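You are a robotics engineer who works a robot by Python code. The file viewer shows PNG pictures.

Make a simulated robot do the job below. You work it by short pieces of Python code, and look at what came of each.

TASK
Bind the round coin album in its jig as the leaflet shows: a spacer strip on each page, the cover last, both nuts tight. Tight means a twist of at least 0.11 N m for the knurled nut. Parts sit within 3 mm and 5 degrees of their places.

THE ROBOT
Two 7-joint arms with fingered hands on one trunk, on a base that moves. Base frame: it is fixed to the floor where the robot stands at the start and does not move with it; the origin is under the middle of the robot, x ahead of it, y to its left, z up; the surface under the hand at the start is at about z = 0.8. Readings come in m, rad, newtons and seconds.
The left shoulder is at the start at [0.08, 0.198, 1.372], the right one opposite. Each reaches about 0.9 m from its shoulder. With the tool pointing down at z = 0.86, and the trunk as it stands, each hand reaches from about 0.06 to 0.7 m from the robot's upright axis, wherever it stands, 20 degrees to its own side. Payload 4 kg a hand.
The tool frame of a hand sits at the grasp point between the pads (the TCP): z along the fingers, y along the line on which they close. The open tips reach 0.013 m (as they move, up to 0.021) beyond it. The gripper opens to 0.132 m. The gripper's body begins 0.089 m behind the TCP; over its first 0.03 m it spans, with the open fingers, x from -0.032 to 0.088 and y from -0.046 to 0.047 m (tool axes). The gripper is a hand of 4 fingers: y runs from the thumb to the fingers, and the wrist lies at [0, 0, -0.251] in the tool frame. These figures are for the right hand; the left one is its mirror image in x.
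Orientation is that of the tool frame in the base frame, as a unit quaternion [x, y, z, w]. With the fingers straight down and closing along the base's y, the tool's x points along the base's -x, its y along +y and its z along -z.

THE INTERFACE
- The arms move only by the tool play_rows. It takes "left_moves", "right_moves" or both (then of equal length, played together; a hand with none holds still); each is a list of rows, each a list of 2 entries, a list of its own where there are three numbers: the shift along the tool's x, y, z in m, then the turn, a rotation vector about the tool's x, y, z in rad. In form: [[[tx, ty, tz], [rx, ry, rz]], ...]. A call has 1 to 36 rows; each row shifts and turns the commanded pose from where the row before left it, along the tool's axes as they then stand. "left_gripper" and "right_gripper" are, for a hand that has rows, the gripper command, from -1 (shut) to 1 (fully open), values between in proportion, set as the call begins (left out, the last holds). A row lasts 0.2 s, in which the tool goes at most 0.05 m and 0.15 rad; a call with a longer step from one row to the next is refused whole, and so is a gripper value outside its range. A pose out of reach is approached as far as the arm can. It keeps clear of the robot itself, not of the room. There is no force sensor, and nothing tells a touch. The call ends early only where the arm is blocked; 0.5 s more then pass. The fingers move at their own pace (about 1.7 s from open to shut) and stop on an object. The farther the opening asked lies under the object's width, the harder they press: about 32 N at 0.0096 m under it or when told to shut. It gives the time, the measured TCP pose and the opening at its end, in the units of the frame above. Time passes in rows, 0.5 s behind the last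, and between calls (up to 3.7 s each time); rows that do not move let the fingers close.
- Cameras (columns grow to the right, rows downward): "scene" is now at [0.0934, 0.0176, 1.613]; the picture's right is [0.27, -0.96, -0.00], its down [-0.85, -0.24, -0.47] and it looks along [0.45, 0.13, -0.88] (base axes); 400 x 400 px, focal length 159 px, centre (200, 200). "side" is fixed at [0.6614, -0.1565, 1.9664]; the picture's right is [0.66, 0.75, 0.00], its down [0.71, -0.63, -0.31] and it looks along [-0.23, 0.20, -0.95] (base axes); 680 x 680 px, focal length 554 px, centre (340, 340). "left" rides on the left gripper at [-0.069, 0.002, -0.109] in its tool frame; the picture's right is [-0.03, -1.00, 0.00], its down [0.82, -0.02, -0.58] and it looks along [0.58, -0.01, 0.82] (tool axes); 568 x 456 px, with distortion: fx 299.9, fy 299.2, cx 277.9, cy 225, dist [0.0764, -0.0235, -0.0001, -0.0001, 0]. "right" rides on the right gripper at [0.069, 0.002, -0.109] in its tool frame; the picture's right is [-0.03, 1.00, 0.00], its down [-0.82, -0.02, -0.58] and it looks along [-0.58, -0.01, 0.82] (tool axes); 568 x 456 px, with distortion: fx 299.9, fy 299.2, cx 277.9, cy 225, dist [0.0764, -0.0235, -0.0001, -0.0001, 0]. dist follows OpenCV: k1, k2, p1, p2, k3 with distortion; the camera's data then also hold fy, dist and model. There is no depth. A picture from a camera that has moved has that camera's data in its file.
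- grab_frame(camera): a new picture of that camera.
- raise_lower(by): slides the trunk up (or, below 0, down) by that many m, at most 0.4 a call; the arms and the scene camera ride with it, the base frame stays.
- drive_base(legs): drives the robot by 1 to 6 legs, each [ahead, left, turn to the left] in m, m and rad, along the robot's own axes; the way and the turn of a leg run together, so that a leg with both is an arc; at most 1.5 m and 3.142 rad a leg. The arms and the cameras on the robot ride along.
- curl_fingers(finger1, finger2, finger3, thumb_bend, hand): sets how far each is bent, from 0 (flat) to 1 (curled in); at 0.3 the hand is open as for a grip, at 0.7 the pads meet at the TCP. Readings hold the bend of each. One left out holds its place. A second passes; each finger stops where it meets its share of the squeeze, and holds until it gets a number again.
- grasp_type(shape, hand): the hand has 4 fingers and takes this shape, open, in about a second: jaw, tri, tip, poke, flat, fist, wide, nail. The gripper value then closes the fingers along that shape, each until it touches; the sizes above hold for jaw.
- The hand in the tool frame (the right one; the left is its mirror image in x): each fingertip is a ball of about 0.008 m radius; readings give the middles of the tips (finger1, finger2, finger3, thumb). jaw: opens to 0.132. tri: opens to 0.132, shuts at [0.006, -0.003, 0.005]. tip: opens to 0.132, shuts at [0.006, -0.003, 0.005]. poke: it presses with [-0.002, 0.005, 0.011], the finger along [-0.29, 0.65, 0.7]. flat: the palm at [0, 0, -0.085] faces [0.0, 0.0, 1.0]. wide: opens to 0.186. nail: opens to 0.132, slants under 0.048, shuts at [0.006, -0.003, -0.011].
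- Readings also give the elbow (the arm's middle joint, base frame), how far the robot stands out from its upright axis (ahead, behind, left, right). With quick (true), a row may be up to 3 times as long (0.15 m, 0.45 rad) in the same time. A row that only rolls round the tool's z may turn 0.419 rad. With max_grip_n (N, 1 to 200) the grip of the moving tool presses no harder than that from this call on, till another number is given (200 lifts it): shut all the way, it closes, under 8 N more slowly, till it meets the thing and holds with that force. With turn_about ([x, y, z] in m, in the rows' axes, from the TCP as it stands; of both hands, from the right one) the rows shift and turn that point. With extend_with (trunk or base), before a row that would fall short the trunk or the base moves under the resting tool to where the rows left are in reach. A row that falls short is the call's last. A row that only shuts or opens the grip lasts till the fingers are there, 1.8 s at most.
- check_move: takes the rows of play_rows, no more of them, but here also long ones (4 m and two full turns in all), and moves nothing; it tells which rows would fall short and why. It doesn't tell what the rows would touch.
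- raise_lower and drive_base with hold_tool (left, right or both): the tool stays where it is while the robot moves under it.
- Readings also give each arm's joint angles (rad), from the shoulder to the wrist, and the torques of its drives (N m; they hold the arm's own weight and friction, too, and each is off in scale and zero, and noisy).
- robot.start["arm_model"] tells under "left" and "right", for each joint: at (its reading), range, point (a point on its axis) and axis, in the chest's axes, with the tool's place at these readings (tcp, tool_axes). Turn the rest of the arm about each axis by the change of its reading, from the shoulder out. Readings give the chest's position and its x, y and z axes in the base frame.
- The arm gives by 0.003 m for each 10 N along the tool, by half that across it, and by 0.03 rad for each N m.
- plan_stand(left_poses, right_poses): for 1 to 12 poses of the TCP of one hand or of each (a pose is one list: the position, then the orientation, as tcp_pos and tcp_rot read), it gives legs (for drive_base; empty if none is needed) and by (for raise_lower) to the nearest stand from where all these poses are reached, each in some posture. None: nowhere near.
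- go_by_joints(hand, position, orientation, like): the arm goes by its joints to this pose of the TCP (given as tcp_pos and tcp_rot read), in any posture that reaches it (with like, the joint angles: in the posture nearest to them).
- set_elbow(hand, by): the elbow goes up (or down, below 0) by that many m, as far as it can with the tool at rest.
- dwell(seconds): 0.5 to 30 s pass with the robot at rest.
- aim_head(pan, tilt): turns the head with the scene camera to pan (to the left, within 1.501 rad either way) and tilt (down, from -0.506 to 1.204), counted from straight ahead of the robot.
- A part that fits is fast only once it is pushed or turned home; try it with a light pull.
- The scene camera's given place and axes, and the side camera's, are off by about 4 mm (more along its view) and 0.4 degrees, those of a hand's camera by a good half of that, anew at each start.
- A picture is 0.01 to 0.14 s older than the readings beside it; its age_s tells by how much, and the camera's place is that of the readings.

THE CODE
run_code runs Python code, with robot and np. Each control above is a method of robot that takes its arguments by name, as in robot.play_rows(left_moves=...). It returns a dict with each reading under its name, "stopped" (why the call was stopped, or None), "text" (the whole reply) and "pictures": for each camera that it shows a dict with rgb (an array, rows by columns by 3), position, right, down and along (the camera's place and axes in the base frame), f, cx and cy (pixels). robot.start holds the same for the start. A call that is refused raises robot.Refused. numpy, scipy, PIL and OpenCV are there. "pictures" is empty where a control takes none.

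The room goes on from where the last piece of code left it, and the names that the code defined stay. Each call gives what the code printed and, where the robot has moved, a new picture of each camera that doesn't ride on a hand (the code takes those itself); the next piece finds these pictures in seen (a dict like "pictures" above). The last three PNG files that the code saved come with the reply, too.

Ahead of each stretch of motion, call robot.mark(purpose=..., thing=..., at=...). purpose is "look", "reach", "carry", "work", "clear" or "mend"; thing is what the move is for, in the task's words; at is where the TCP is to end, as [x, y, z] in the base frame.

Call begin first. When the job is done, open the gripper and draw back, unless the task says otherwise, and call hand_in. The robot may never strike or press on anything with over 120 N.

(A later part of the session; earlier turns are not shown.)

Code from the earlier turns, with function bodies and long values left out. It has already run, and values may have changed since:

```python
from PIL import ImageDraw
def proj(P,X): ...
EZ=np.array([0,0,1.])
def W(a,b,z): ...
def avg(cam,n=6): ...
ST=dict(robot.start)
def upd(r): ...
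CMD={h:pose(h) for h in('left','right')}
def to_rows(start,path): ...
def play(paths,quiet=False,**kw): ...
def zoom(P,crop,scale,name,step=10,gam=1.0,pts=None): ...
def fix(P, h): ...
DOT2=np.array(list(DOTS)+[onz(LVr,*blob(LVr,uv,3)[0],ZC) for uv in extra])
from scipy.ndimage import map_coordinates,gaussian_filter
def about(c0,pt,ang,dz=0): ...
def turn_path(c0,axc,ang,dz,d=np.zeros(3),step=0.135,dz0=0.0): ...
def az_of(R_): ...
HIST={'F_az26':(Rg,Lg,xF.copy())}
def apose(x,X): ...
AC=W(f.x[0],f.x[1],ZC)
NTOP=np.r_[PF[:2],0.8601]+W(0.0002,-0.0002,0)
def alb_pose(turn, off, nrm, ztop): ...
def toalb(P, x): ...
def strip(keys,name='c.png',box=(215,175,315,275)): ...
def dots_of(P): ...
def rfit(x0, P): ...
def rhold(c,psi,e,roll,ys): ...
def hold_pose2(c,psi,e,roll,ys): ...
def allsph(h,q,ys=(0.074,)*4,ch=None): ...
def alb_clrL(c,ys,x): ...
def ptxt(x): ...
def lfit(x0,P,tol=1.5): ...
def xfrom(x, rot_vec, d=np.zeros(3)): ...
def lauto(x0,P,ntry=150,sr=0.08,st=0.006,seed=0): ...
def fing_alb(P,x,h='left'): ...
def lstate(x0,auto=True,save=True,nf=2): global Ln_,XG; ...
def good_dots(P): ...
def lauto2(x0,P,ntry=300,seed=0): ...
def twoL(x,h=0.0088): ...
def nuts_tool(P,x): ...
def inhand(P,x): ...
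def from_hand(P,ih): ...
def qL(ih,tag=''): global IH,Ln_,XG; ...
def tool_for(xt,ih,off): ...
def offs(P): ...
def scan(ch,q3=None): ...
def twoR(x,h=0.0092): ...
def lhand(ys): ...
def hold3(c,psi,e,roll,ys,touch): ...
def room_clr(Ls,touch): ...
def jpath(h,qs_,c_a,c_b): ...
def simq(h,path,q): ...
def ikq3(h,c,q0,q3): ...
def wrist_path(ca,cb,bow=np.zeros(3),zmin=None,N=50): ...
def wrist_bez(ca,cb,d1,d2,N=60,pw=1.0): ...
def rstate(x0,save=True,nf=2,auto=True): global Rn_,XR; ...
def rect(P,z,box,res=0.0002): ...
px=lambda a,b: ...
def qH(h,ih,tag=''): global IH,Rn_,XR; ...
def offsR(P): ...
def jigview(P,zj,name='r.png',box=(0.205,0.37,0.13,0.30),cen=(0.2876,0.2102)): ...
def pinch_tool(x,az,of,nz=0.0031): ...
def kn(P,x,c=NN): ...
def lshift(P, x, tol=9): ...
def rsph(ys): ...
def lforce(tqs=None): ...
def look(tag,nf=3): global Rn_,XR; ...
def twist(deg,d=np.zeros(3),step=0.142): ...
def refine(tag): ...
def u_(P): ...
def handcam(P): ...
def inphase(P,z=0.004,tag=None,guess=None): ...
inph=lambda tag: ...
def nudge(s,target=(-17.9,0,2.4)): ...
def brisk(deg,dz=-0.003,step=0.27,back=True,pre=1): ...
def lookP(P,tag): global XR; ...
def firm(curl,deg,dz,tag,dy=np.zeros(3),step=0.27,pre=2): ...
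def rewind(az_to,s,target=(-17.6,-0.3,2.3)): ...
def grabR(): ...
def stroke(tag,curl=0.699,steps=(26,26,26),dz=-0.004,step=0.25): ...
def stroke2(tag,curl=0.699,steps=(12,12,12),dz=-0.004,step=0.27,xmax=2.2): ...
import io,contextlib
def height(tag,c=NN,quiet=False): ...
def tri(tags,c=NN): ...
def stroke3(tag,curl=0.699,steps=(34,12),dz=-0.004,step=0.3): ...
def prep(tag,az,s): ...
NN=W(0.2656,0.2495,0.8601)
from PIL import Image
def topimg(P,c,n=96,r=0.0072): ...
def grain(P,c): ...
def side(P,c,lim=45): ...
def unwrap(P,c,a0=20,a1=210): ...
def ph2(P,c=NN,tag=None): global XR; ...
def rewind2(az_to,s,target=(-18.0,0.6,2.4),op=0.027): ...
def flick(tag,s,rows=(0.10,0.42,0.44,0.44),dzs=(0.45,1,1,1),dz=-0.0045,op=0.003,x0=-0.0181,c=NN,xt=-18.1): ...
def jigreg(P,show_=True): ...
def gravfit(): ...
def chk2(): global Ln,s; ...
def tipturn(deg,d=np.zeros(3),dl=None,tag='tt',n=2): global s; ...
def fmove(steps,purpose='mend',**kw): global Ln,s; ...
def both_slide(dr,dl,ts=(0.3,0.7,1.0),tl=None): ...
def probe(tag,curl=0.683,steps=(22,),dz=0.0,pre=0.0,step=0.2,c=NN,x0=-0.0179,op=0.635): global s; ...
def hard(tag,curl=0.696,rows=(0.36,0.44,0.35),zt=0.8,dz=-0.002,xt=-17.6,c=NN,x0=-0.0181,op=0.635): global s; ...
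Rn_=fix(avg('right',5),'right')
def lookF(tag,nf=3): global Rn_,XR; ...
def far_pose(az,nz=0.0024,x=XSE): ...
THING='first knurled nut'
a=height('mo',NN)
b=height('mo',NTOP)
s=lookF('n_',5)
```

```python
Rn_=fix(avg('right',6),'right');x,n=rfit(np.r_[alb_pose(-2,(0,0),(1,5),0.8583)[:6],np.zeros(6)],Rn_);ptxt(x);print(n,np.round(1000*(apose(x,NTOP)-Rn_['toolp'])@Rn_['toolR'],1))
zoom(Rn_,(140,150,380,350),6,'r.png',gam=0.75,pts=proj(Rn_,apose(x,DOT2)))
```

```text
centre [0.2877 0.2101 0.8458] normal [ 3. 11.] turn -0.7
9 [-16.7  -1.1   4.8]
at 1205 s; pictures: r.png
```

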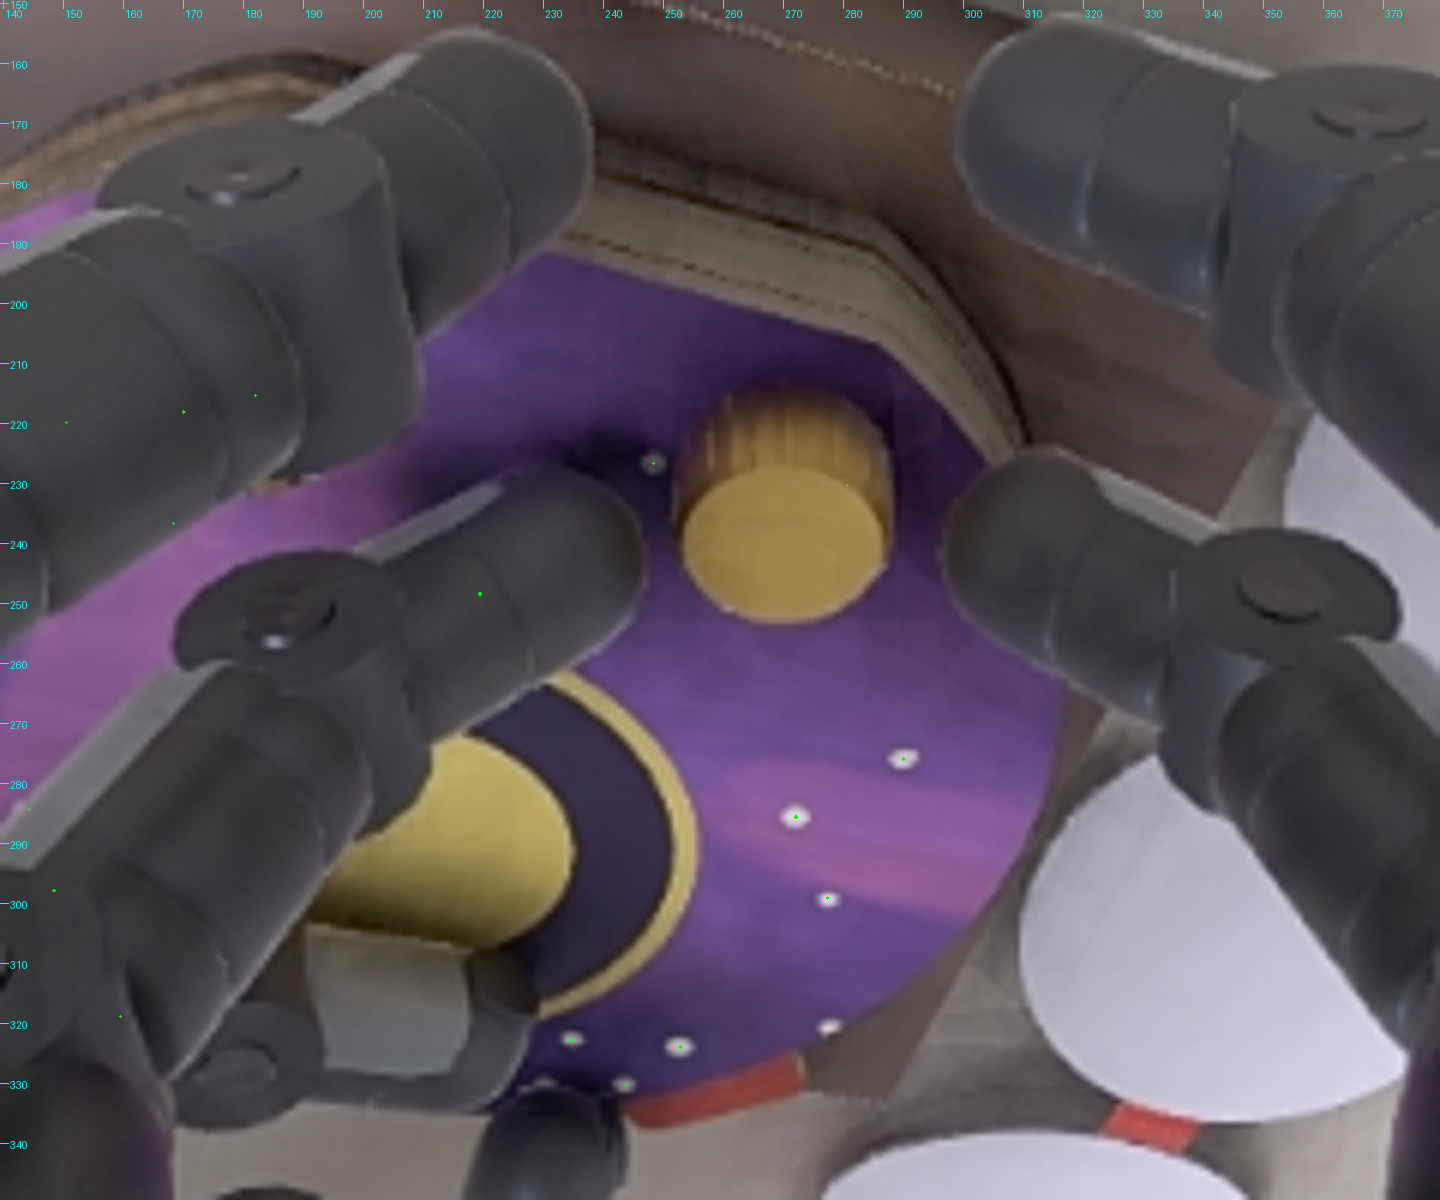

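```python
HIST['n_2']=(toalb(Rn_,x),)*2+(np.r_[NTOP,0,0],)
def spine(keys,X=None,name='z.png',w=75,h=32,sc=4.7):
    ims=[]
    for k in keys:
        P=HIST[k][0];az=az_of(P['toolR']);u,v=proj(P,AC+W(-0.005,0.052,-0.010) if X is None else X)
        uu,vv=np.meshgrid(u+np.arange(-w,w,1/sc),v+np.arange(-h,h,1/sc))
        A=np.stack([map_coordinates(P['rgb'][...,c].astype(float),[vv,uu],order=3) for c in range(3)],-1)
        A=np.clip(255*(np.clip(A,0,None)/150)**0.75,0,255).astype(np.uint8);im=Image.fromarray(A);ImageDraw.Draw(im).text((3,3),k+' %.0f'%az,fill='white');ims.append(np.array(im))
    if len(ims)%2: ims.append(ims[0]*0)
    Image.fromarray(np.vstack([np.hstack(ims[i:i+2]) for i in range(0,len(ims),2)])).save(name)
spine(['k_h','k_','ko','l_','lo','m_','mo','n_2'])
Ln_=fix(avg('left',4),'left');zoom(Ln_,(0,110,340,380),4,'l.png',gam=0.7)
```

```text
at 1210 s; pictures: z.png, l.png
```

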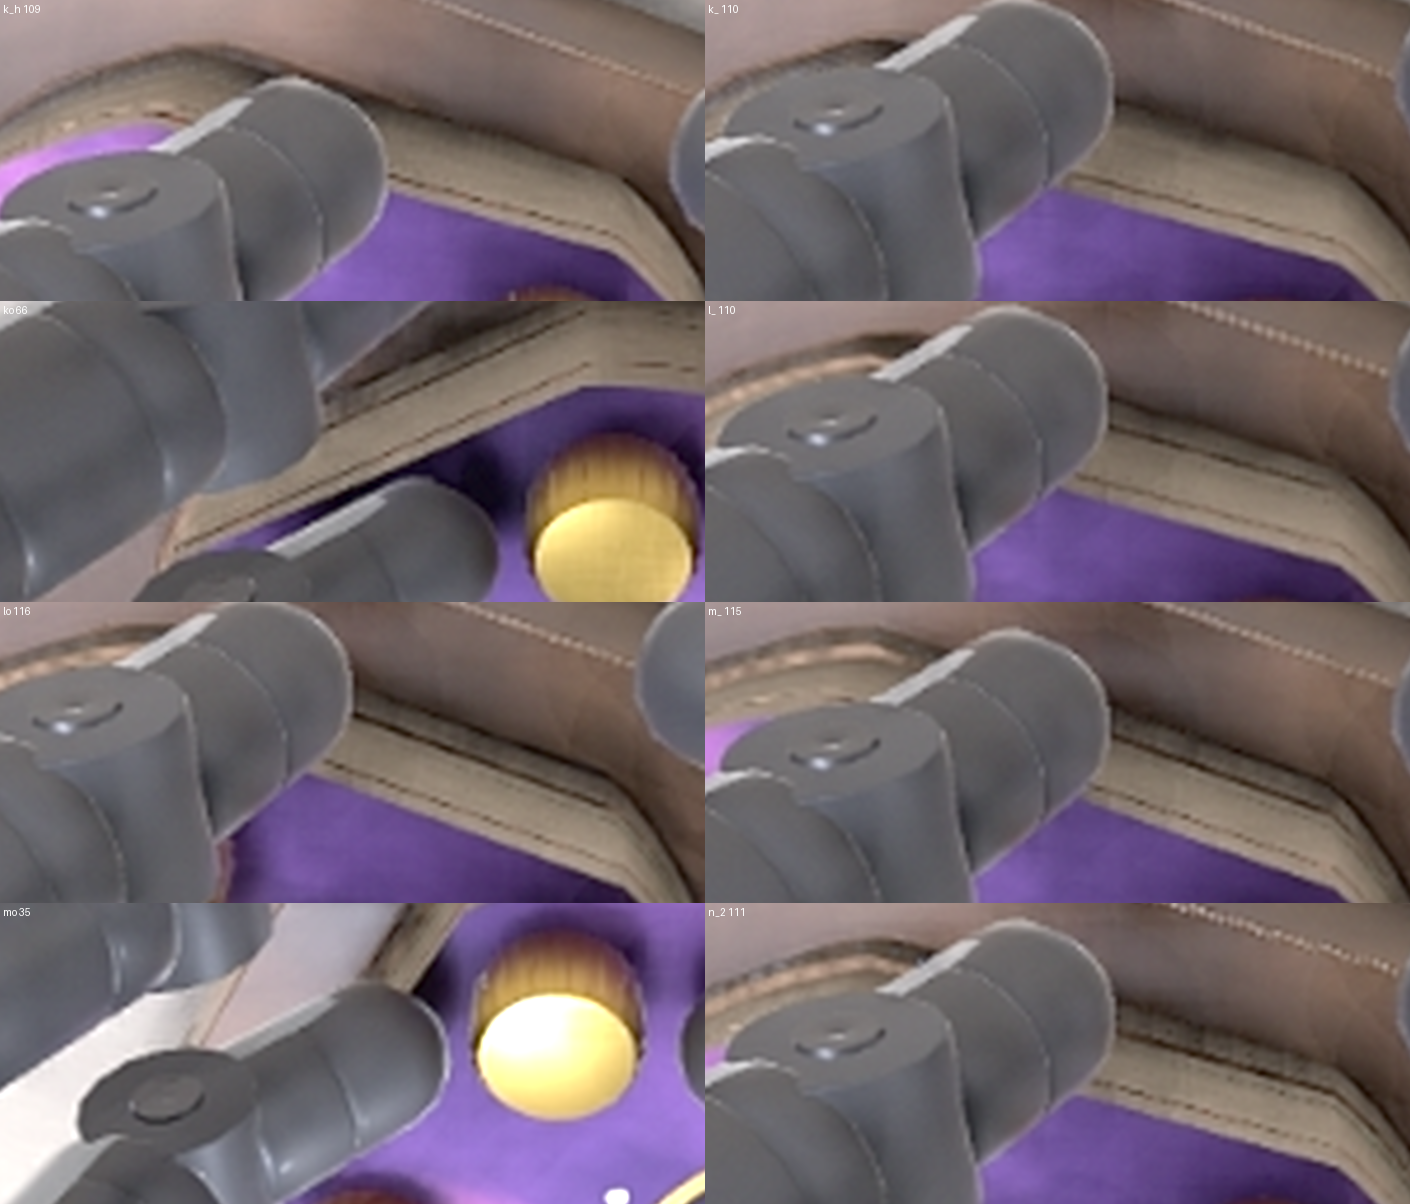

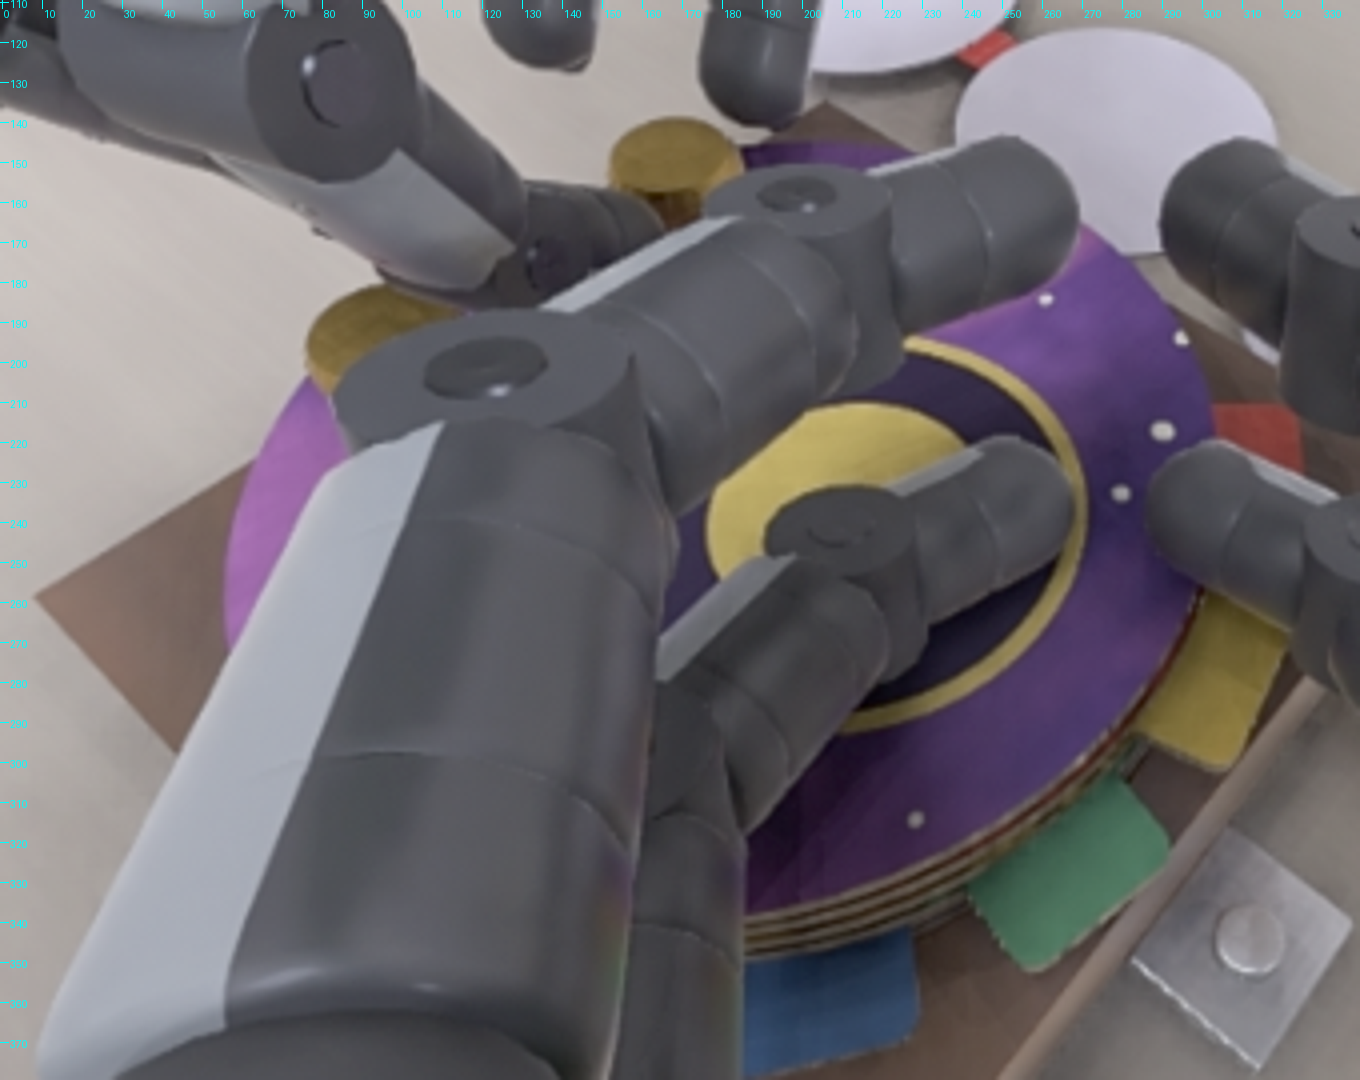

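```python
def fast(tag,curl=0.684,rows=(0.42,0.445,0.445,0.13),zt=2.2,dz=-0.001,xt=-17.4,c=NN,x0=-0.0184,op=0.635):
    global s
    c0=CMD['right'];d=np.array([s['nut'][0]-xt,s['nut'][1],s['nut'][2]-zt])*1e-3;c1=(c0[0]+c0[1]@d,c0[1]);axc=c1[0]+c1[1]@np.array([x0,0,0.005])
    pa=[about(c1,axc,a,dz*min(1,(i+1)/1.5)) for i,a in enumerate(np.cumsum(rows))]
    assert robot.check_move(right_moves=to_rows(c0,[c1]+pa))['text'].startswith('every')
    robot.mark(purpose='work',thing=THING,at=[float(v) for v in pa[-1][0]])
    if np.linalg.norm(d)>0.0006: r=play({'right':[c1]},quiet=True)
    else: pa=pa
    st=lambda:(ST['time'],list(ST['right_joint torques']),np.round(1000*np.array(ST['right_fingertips'])[1:3],1).tolist(),ST['left_joint torques'][4])
    r=upd(robot.curl_fingers(finger2=curl,finger3=curl,hand='right'));A0=st();P0=grabR()
    if np.hypot(A0[1][4]-0.15,A0[1][5])<1.6: r=play({'right':pa},quiet=True,quick=True)
    else: print('side load at the pinch; no twist');dz=0
    A=st();P=grabR()
    r=upd(robot.curl_fingers(finger2=op,finger3=op,hand='right'));ft=np.array(ST['right_fingertips'])
    if min(abs(ft[1,1]),abs(ft[2,1]))<0.017: print('a finger did not open',ft)
    for t,Q,B in(('p',P0,A0),('e',P,A)):
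        buf=io.StringIO()
        with contextlib.redirect_stdout(buf): ph2(Q,c,tag=tag+t)
        print(buf.getvalue().split(' shift')[0],B)
    s=look(tag+'o',5) if c is NN else lookF(tag+'o',5);ph2(Rn_,c,tag=tag+'o')
s['nut']=np.array([-16.8,-0.9,4.7]);XR=x
fast('n',c=NTOP,xt=-17.2)
spine(['n_2','np','ne','no'])
```

```text
np az 110.5 nut [-16.1  -0.3   4. ] turn -0.8 n [1. 7.] | album 14.8 hand 9.3 amp 0.039 (1215.7, [0.36, 14.79, 11.23, 6.48, 0.4, 0.47, -0.01], [[-18.2, 15.3, 6.4], [-18.5, -13.4, 6.0]], 0.74)
   ne az 29.7 nut [-13.2   0.5   2.7] turn -2.7 n [19.  8.] | album 3.2 hand 3.6 amp 0.034 (1217.2, [2.61, 15.51, 12.04, 6.79, -0.57, 0.63, -0.03], [[-18.2, 13.1, 5.9], [-17.8, -13.0, 4.9]], 0.24)
== no t 1218.5 dots 9 az 30.3 far nut [-16.4   0.6   2.4] [-16.4   0.7   2.4] turn -3.2 normal [7. 4.] centre [ 0.9  0.1 -3.1]
   tq [ 0.59 14.56 10.5   5.53  0.26  0.08  0.02] err [ 0.9 -3.5 -1.1] tips [[-17.8, 19.6, 4.8], [-17.7, -20.9, 4.8]] left J5 0.59
   no az 30.3 nut [-16.5   0.6   2.4] turn -3.2 n [7. 4.] | album 7.7 hand 7.3 amp 0.025 shift 0.06 [0.26 0.08 0.02] [[-17.8, 19.6, 4.8], [-17.7, -20.9, 4.8]]
at 1220 s; pictures: scene, side, z.png
```

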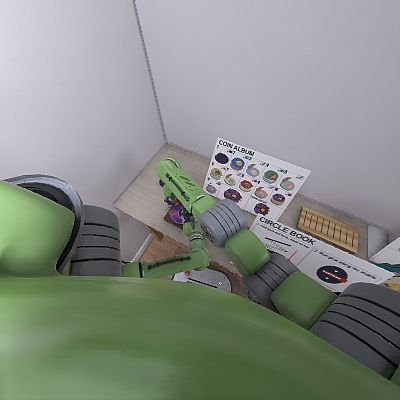

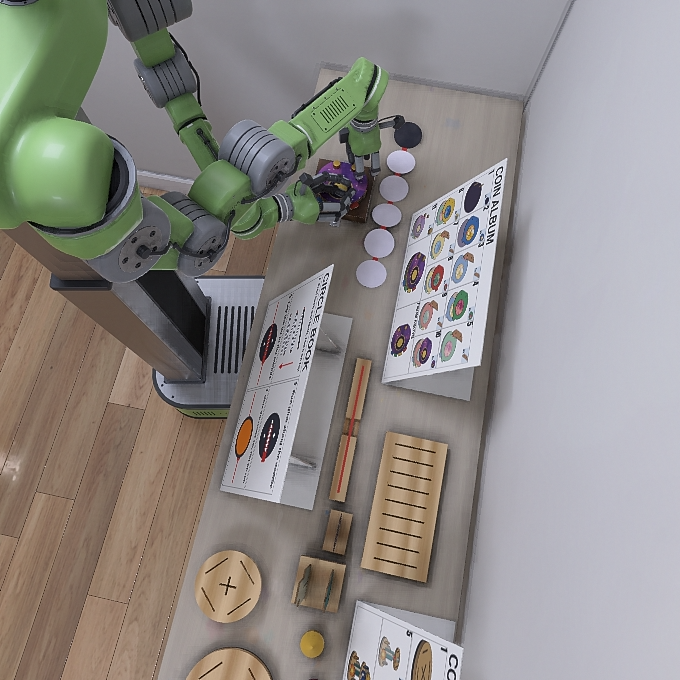

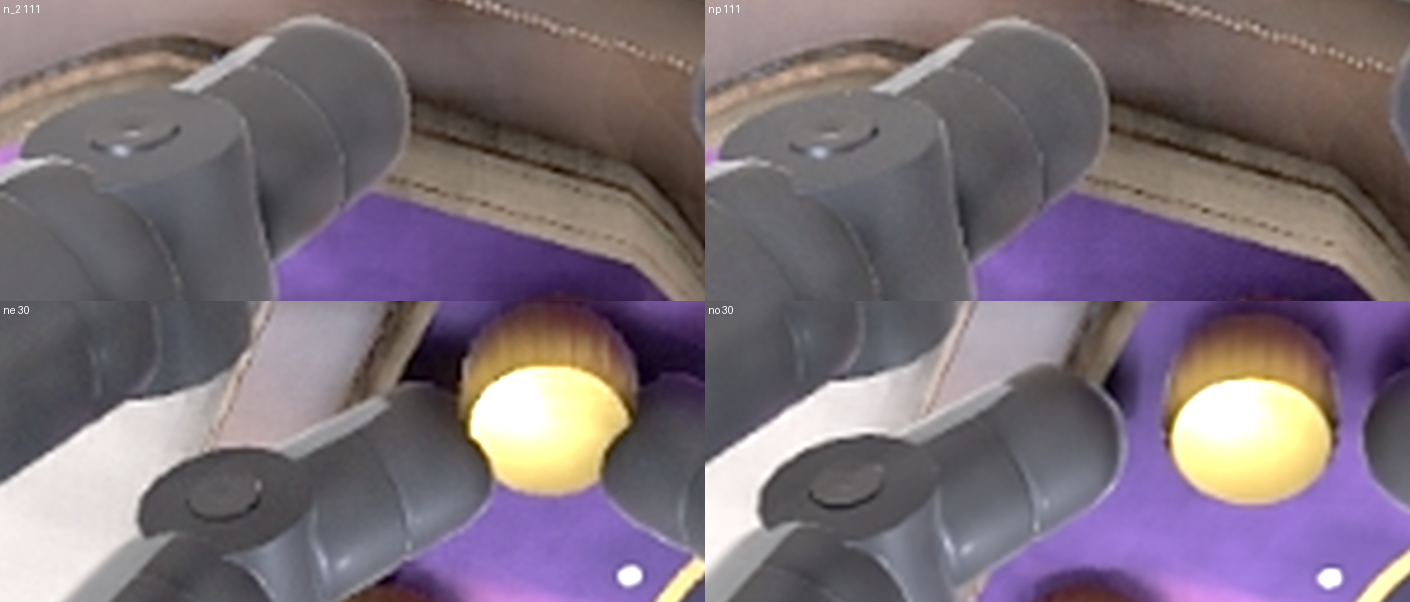

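```python
def rewindF(az_to,s,target=(-17.4,0.5,2.3),drag=0.0,zc=0.0):
    c0=CMD['right'];nt=s['nut']*1e-3;axc=c0[0]+c0[1]@nt;d=c0[1]@(nt-np.array(target)*1e-3)+EZ*zc;deg=s['az']-az_to
    pa=turn_path(c0,axc,np.radians(deg),0,step=0.148);N=len(pa)
    pa=[(p+R_@c0[1].T@d*min(1,(i+1)/2)+EZ*0.002*np.sin(np.pi*min(1,(i+1)/(N-1))),R_) for i,(p,R_) in enumerate(pa)];P={'right':pa}
    if drag: cl=CMD['left'];P['left']=[(cl[0]+W(0.9*drag,0.3*drag,0)*min(1,(i+1)/3),cl[1]) for i in range(N)]
    robot.mark(purpose='reach',thing=THING+' (hand back for the next twist)',at=[float(v) for v in pa[-1][0]])
    r=play(P,quiet=True);assert not r['stopped']
rewindF(113,s,drag=0.003,zc=-0.0005);s=lookF('o_',5);ph2(Rn_,NTOP,tag='o_');lforce()
```

```text
== o_ t 1222.9 dots 9 az 113.8 far nut [-18.5   0.8   2.4] [-18.7   1.    2.2] turn -3.7 normal [10. 12.] centre [ 0.5 -0.9 -2.7]
   tq [ 1.69 13.18  9.96  5.17 -0.12  0.12 -0.08] err [ 1.5 -2.  -1.2] tips [[-18.4, 20.9, 5.8], [-18.1, -18.5, 5.3]] left J5 0.44
   o_ az 113.8 nut [-18.5   0.7   2.4] turn -3.7 n [10. 12.] | album 5.5 hand 11.7 amp 0.047 shift 0.31 [-0.12  0.12 -0.08] [[-18.4, 20.9, 5.8], [-18.1, -18.5, 5.3]]
left presses [ 1.4  0.8 -7.1] dtq [ 0.39 -0.96 -2.29 -1.92  1.43  0.26  0.07] tips [[-18.4, 11.5, 5.1], [18.1, 11.9, 4.9], [17.6, -12.0, 5.7], [-19.7, -11.5, 5.6]]
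at 1224 s; pictures: scene, side
```

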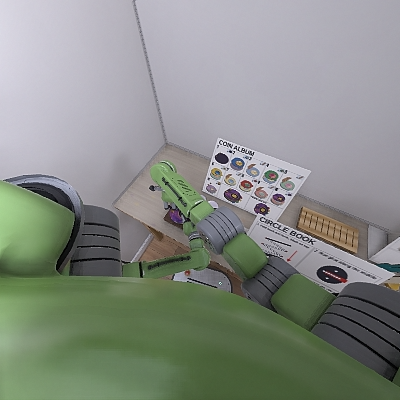

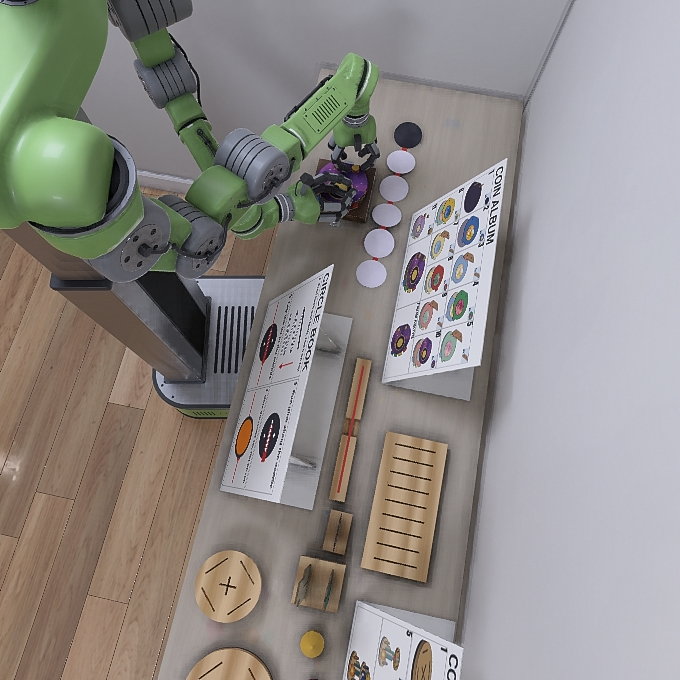

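```python
fast('o',c=NTOP,xt=-17.5,zt=3.0,dz=-0.0005,x0=-0.0190)
spine(['o_','op','oe','oo'])
```

```text
op az 113.6 nut [-15.6   0.1   2.7] turn -3.8 n [23.  9.] | album 14.4 hand 5.8 amp 0.057 (1229.6, [0.83, 14.06, 11.05, 6.4, 0.35, 0.46, -0.08], [[-18.1, 14.3, 5.8], [-18.4, -13.5, 5.0]], 0.19)
   oe az 32.9 nut [-13.1  -0.1   3.1] turn -5.1 n [38. 17.] | album 8.6 hand 5.8 amp 0.034 (1231.2, [3.86, 16.51, 12.22, 7.59, -1.29, 0.82, 0.03], [[-18.1, 12.9, 4.6], [-18.0, -13.3, 6.4]], 0.56)
== oo t 1232.8 dots 8 az 30.5 far nut [-19.3  -2.7   1.1] [-19.3  -2.3   1.1] turn -2.9 normal [4. 7.] centre [ 1.9 -0.4 -1.5]
   tq [ 0.81 13.86 10.8   5.48  0.17  0.04 -0.04] err [ 2.5 -2.6 -2.1] tips [[-18.0, 17.9, 4.8], [-18.8, -21.2, 6.3]] left J5 0.74
   oo az 30.5 nut [-19.3  -2.7   1. ] turn -2.9 n [4. 7.] | album 5.7 hand 5.2 amp 0.027 shift 0.37 [ 0.17  0.04 -0.04] [[-18.0, 17.9, 4.8], [-18.8, -21.2, 6.3]]
at 1234 s; pictures: scene, side, z.png
```

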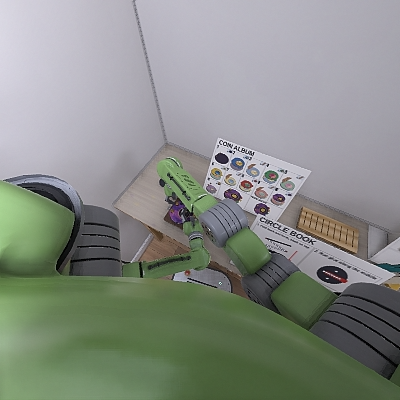

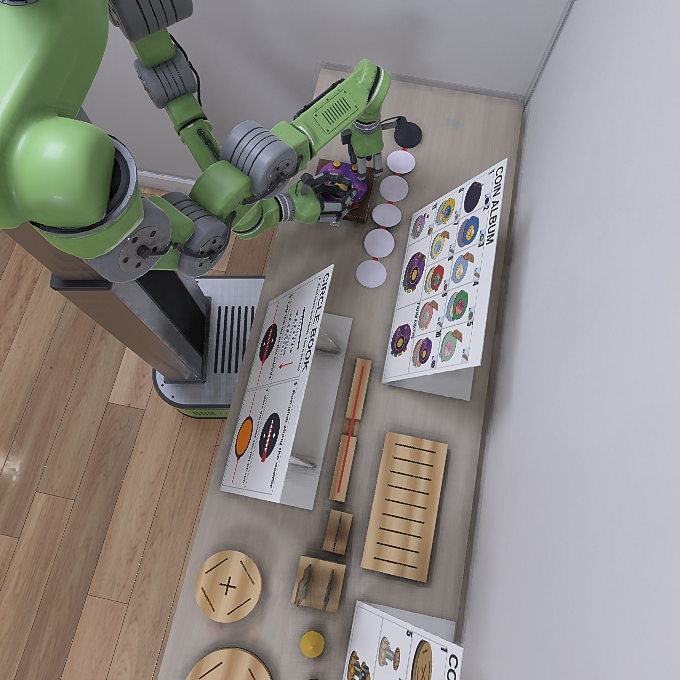

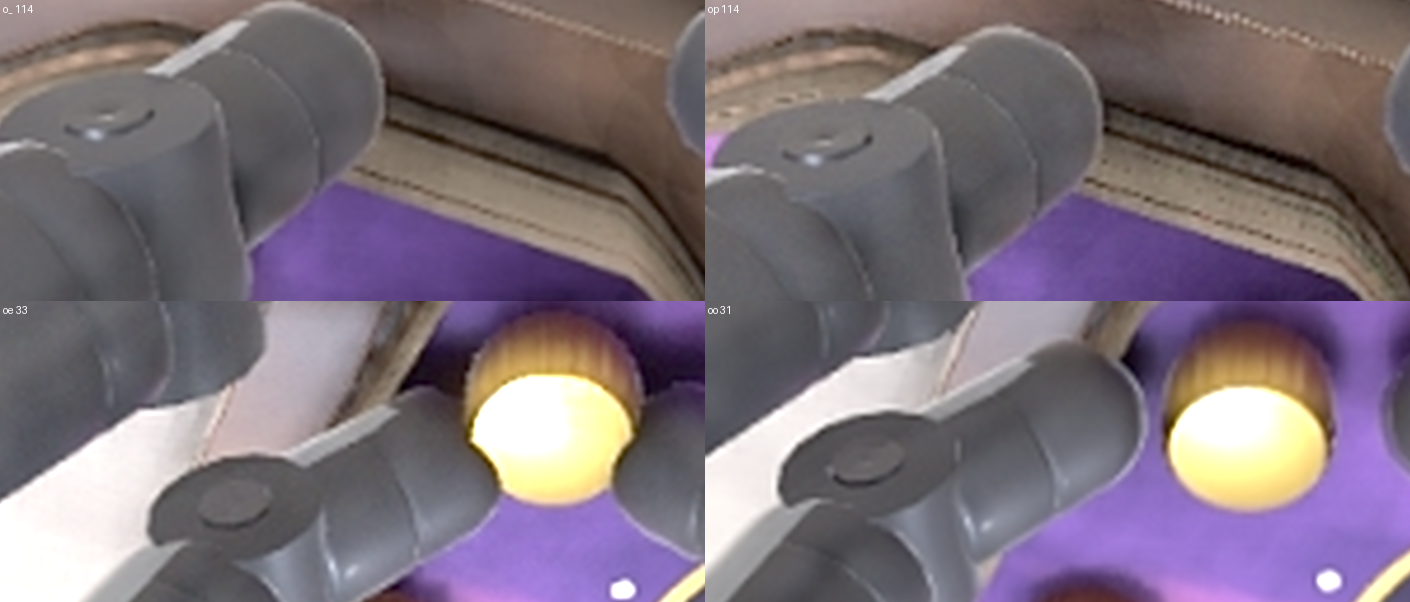

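```python
rewindF(113,s,target=(-17.6,0.5,3.0),zc=-0.0003);s=lookF('p_',5);ph2(Rn_,NTOP,tag='p_');lforce()
```

```text
== p_ t 1237.2 dots 7 az 112.3 far nut [-19.4   0.4   6.5] [-19.2  -0.4   6.6] turn -2.2 normal [33. 29.] centre [ 1.1 -2.5 -4.9]
   tq [ 1.17 13.8  10.9   5.71  0.06 -0.11  0.04] err [ 1.5 -2.6 -2.8] tips [[-17.9, 19.9, 4.3], [-17.9, -18.6, 4.8]] left J5 0.73
   p_ az 112.3 nut [-19.4   0.4   6.5] turn -2.2 n [33. 29.] | album 3.7 hand 11.4 amp 0.045 shift 0.84 [ 0.06 -0.11  0.04] [[-17.9, 19.9, 4.3], [-17.9, -18.6, 4.8]]
left presses [-3.  -1.8 -6.1] dtq [-0.47 -1.51 -2.42 -1.99  1.72  0.43  0.  ] tips [[-18.4, 11.5, 5.1], [18.1, 11.9, 4.9], [17.6, -12.0, 5.7], [-19.7, -11.5, 5.6]]
at 1238 s; pictures: scene, side
```

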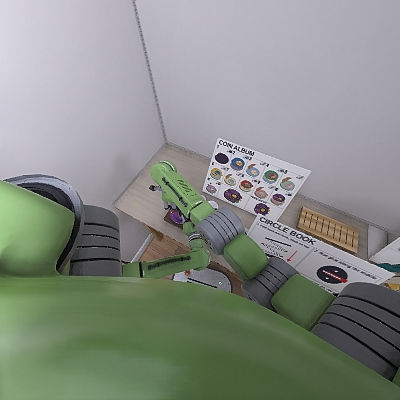

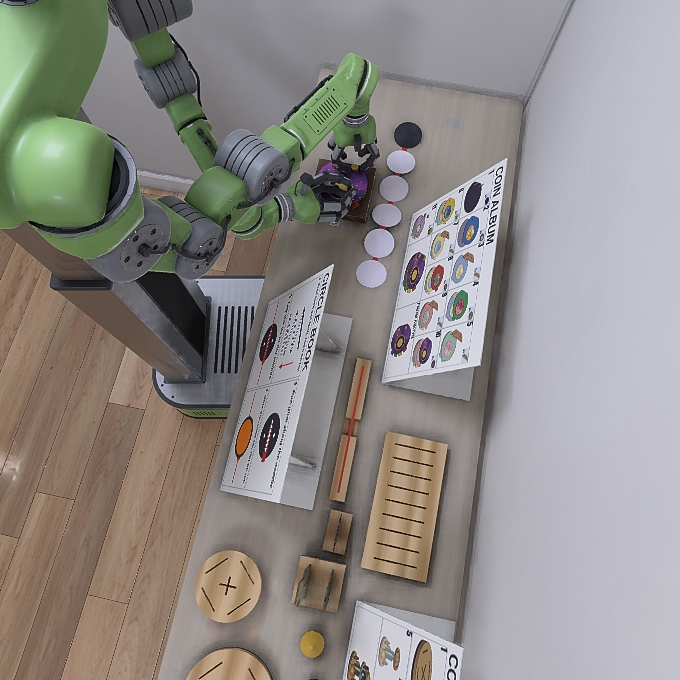

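```python
zoom(Rn_,(120,150,380,350),5,'r.png',gam=0.75,pts=np.vstack([proj(Rn_,apose(XR,DOT2))]))
D=dots_of(Rn_);print(np.round(D[(D[:,1]>150)&(D[:,1]<350)&(D[:,0]>120)&(D[:,0]<380)],1).tolist())
print(np.round(proj(Rn_,apose(XR,DOT2)),1).tolist())
Ln_=fix(avg('left',4),'left');zoom(Ln_,(0,110,340,380),4,'l.png',gam=0.7)
```

```text
[[155.8, 185.9], [128.3, 188.1], [233.0, 189.9], [142.9, 191.9], [241.1, 192.3], [247.1, 194.2], [256.0, 196.8], [127.9, 199.0], [263.1, 198.9], [212.3, 204.6], [209.5, 212.1], [186.9, 225.0], [249.2, 227.1], [183.0, 229.9], [191.2, 230.5], [220.9, 232.1], [217.1, 234.2], [175.8, 235.1], [172.1, 238.0], [209.9, 237.9], [188.9, 239.8], [167.1, 241.0], [184.0, 240.7], [202.3, 240.6], [162.1, 244.0], [176.9, 244.0], [156.0, 248.3], [171.9, 247.9], [168.9, 252.9], [146.8, 254.1], [243.0, 254.9], [129.1, 256.4], [186.8, 256.4], [312.4, 256.4], [239.2, 257.6], [169.1, 260.2], [313.1, 259.9], [317.3, 263.0], [128.2, 264.2], [161.1, 266.2], [224.9, 266.0], [126.4, 268.1], [153.3, 276.3], [290.2, 277.6], [148.4, 281.3], [141.9, 284.5], [271.8, 287.1], [316.5, 291.2], [136.3, 292.9], [314.3, 295.1], [277.2, 301.1], [234.4, 316.9], [365.8, 320.2], [229.5, 321.6], [276.8, 322.6], [233.7, 324.3], [251.3, 325.7], [370.3, 326.0], [227.0, 328.0], [270.5, 328.0], [369.7, 329.9], [225.1, 331.8], [228.2, 331.7], [242.0, 332.1]]
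[[272.1, 287.4], [290.1, 277.7], [221.6, 250.5], [171.0, 238.7], [154.0, 221.8], [173.7, 220.3], [185.9, 217.5], [251.3, 229.2], [282.8, 232.9], [276.8, 300.7], [251.5, 325.6], [242.1, 332.1], [233.6, 324.6], [157.9, 321.3], [147.8, 300.1], [144.3, 286.5], [131.1, 293.7], [126.3, 268.0]]
at 1243 s; pictures: r.png, l.png
```

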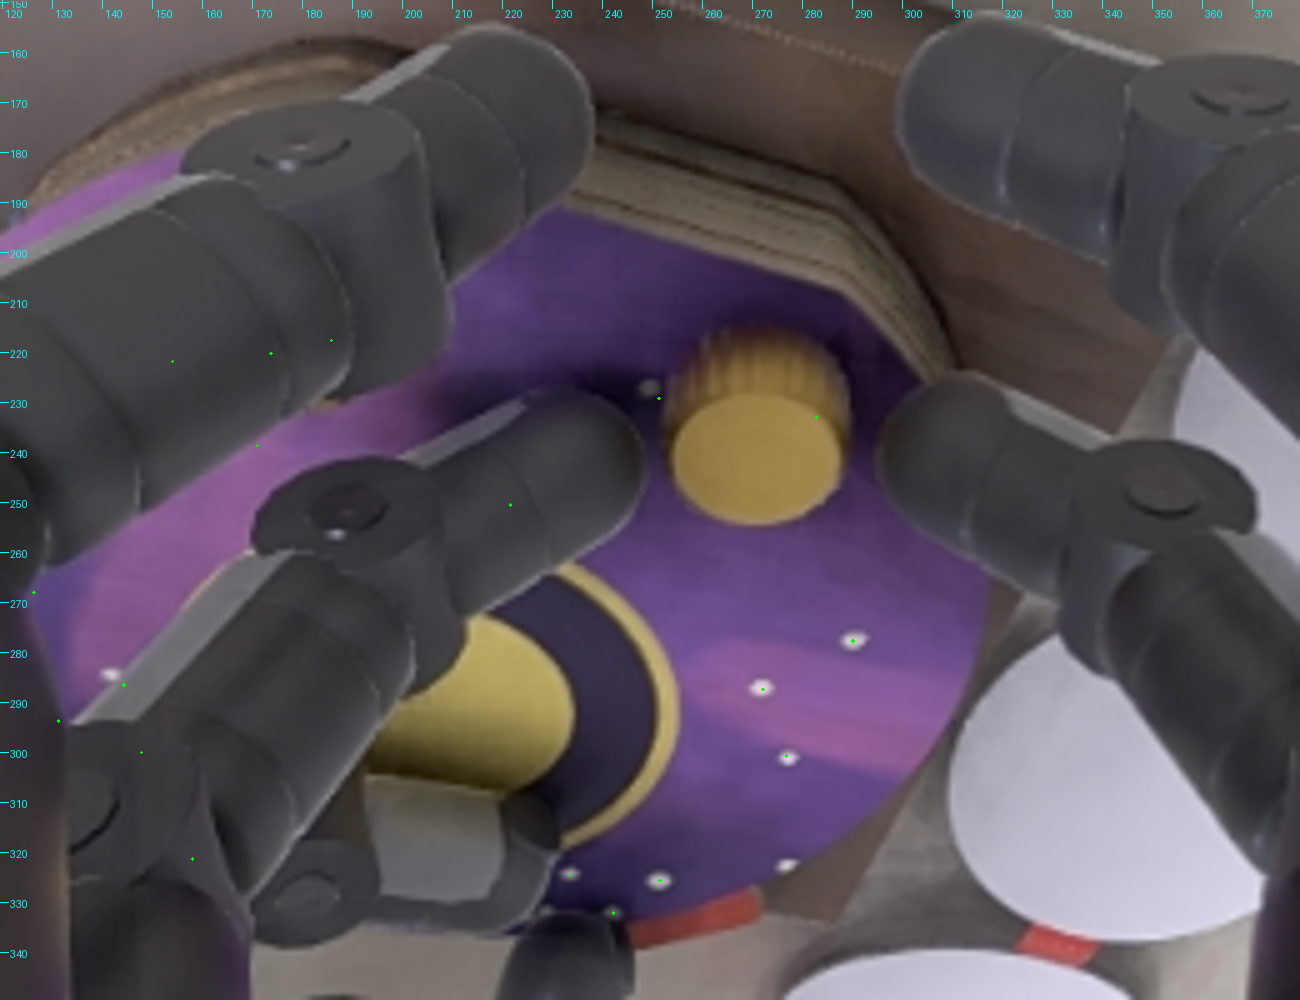

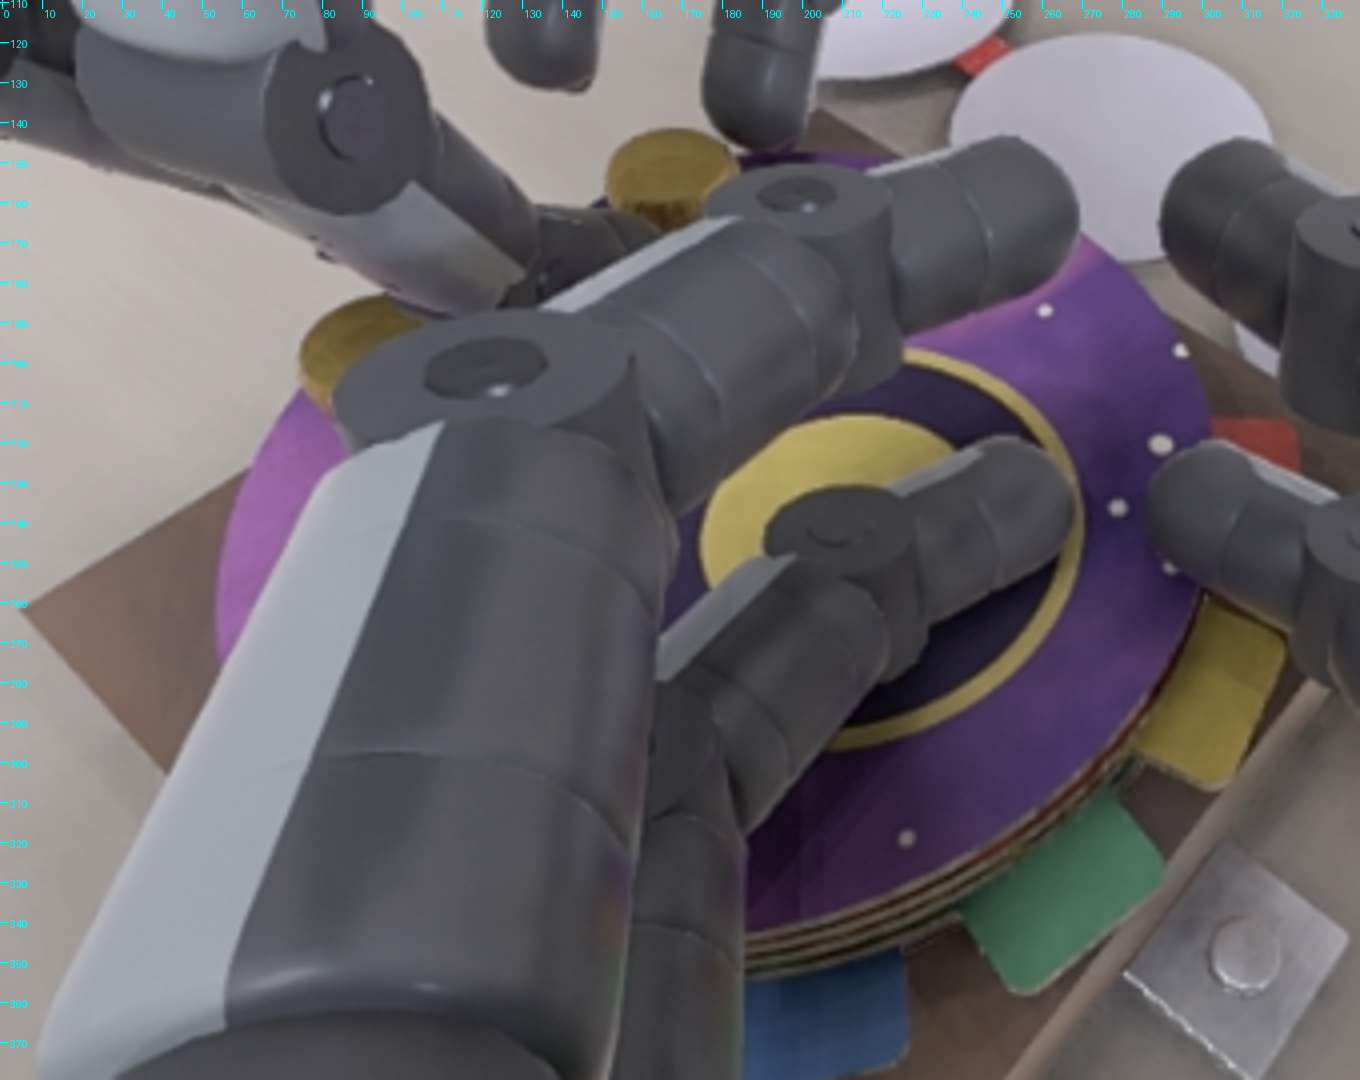

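```python
import inspect
XR=np.r_[alb_pose(-2.5,(0,0),(1,5),0.8583)[:6],np.zeros(6)]
s=lookF('q_',5);print(s);ph2(Rn_,NTOP,tag='q_')
```

```text
== q_ t 1237.2 dots 7 az 111.1 far nut [-15.4  -0.5   2.8] [-15.8  -0.4   2.5] turn -1.1 normal [ 0. 12.] centre [-0.1  0.8 -2.7]
   tq [ 1.17 13.8  10.9   5.71  0.06 -0.11  0.04] err [ 1.5 -2.6 -2.8] tips [[-17.9, 19.9, 4.3], [-17.9, -18.6, 4.8]] left J5 0.73
{'tag': 'q_', 'nut': array([-15.4071,  -0.5357,   2.7841]), 'nut2': array([-15.7547,  -0.3596,   2.5163]), 'turn': np.float64(-1.0711286460312837), 'nr': array([ 0.0192, 12.1914]), 'az': np.float64(111.10574023570378), 'n': 7, 'tq': array([ 1.17, 13.8 , 10.9 ,  5.71,  0.06, -0.11,  0.04])}
   q_ az 111.1 nut [-15.4  -0.5   2.8] turn -1.1 n [-0. 12.] | album 5.1 hand 14.0 amp 0.041 shift 0.48 [ 0.06 -0.11  0.04] [[-17.9, 19.9, 4.3], [-17.9, -18.6, 4.8]]
at 1247 s; pictures: none, as the robot has not moved
```

```python
zoom(Rn_,(60,0,500,380),3,'r.png',pts=proj(Rn_,apose(XR,DOT2)),gam=0.8)
print(ST['text'][:3000] if 'text' in ST else ST.keys())
```

```text
time: 0.0
left_tcp_pos: [0.2975, 0.1109, 1.0223]
left_tcp_rot: [0.0, 1.0, -0.001, 0.001]
left_grip_width: 0.1323
left_shape: jaw
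left_bend: [0.3, 0.3, 0.3, 0.3]
left_fingertips: [[-0.0174, 0.0739, 0.0046], [0.0176, 0.0737, 0.005], [0.0174, -0.074, 0.0051], [-0.018, -0.0731, 0.0049]]
left_joint angles: [-0.379, -1.161, 1.573, 1.639, 1.885, 2.819, -2.449]
left_joint torques: [0.43, 1.33, 9.94, 5.43, 0.02, -0.02, -0.02]
left_elbow: [0.0294, 0.2173, 1.1635]
right_tcp_pos: [0.3544, -0.1561, 1.0226]
right_tcp_rot: [-0.001, 1.0, 0.001, 0.0]
right_grip_width: 0.1319
right_shape: jaw
right_bend: [0.3, 0.3, 0.3, 0.3]
right_fingertips: [[0.0181, 0.0741, 0.0052], [-0.0173, 0.0743, 0.0055], [-0.0184, -0.074, 0.005], [0.0178, -0.0749, 0.0044]]
right_joint angles: [-0.148, -0.981, 1.627, 1.403, 1.892, 2.812, 0.469]
right_joint torques: [1.14, 2.67, 10.7, 6.61, 0.06, -0.12, -0.03]
right_elbow: [0.068, -0.1974, 1.1663]
trunk travel left (down, up): [-0.782, 0.058]
robot x, y, heading: [0.0032, 0.0017, 0.001]
stands out: [0.415, 0.275, 0.325, 0.278]
chest position: [0.0002, -0.0004, 1.3718]
chest axes: [[1.0, 0.0, -0.0006], [0.0, 1.0, 0.0], [0.0006, 0.0, 1.0]]
head pan, tilt: [0.274, 1.084]
at 1247 s; pictures: r.png
```

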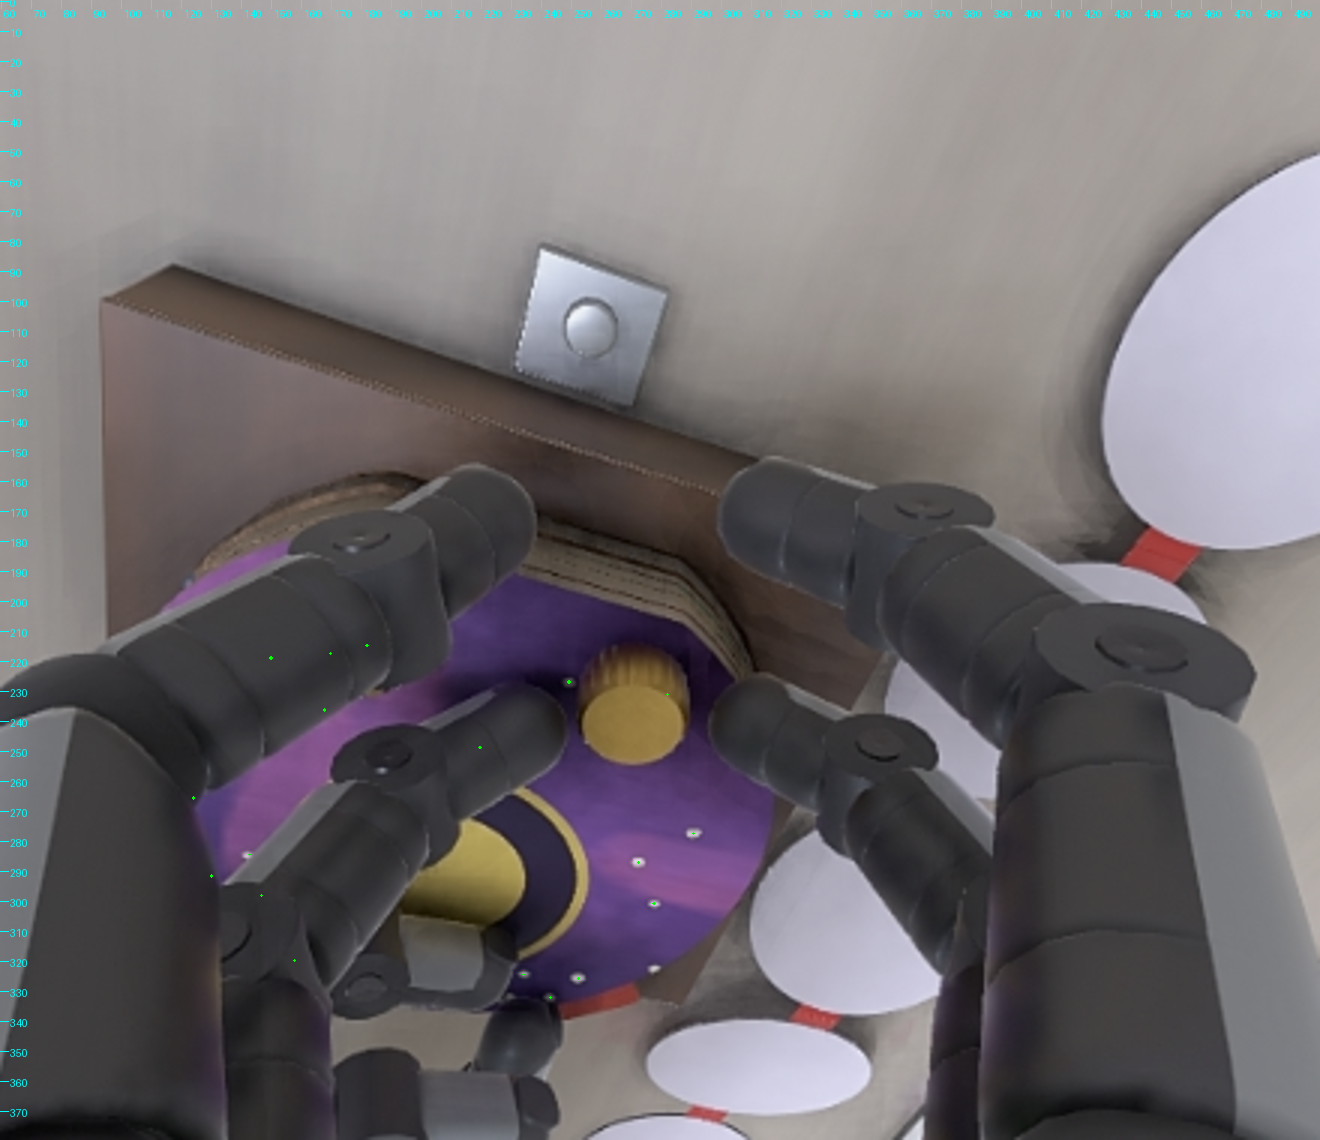

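```python
s['nut']=(s['nut']+s['nut2'])/2
fast('q',c=NTOP,xt=-17.8,zt=2.6,dz=-0.0005,x0=-0.0188)
zoom(Rn_,(60,0,500,380),3,'r.png',pts=proj(Rn_,apose(XR,DOT2)),gam=0.8)
```

```text
qp az 115.9 nut [-25.4   2.1   3.1] turn -5.8 n [30. -9.] | album 14.2 hand 3.3 amp 0.089 (1253.3, [3.06, 11.27, 9.11, 4.12, -0.54, -1.34, 0.07], [[-18.1, 12.4, 6.0], [-18.1, -12.1, 5.0]], 0.25)
   qe az 29.9 nut [-10.7  -0.4   6.6] turn -2.7 n [ 49. -60.] | album 3.9 hand 4.0 amp 0.017 (1254.9, [4.34, 15.43, 11.68, 6.56, -1.79, -0.65, -0.58], [[-17.6, 9.4, 4.2], [-17.7, -11.3, 4.6]], 0.81)
== qo t 1256.5 dots 6 az 35.2 far nut [-18.2  -3.5   0.5] [-18.7  -2.7   0.1] turn -7.2 normal [ 80. -77.] centre [-4.6  6.9 -2.3]
   tq [ 2.15 17.23 12.59  7.97 -0.46  0.96 -0.32] err [-0.8 -6.6 -3.5] tips [[-17.7, 18.4, 4.7], [-18.3, -21.4, 5.7]] left J5 1.0
   qo az 35.2 nut [-18.2  -3.5   0.5] turn -7.2 n [ 80. -77.] | album 8.2 hand 3.0 amp 0.004 shift 1.03 [-0.46  0.96 -0.32] [[-17.7, 18.4, 4.7], [-18.3, -21.4, 5.7]]
at 1258 s; pictures: scene, side, r.png
```

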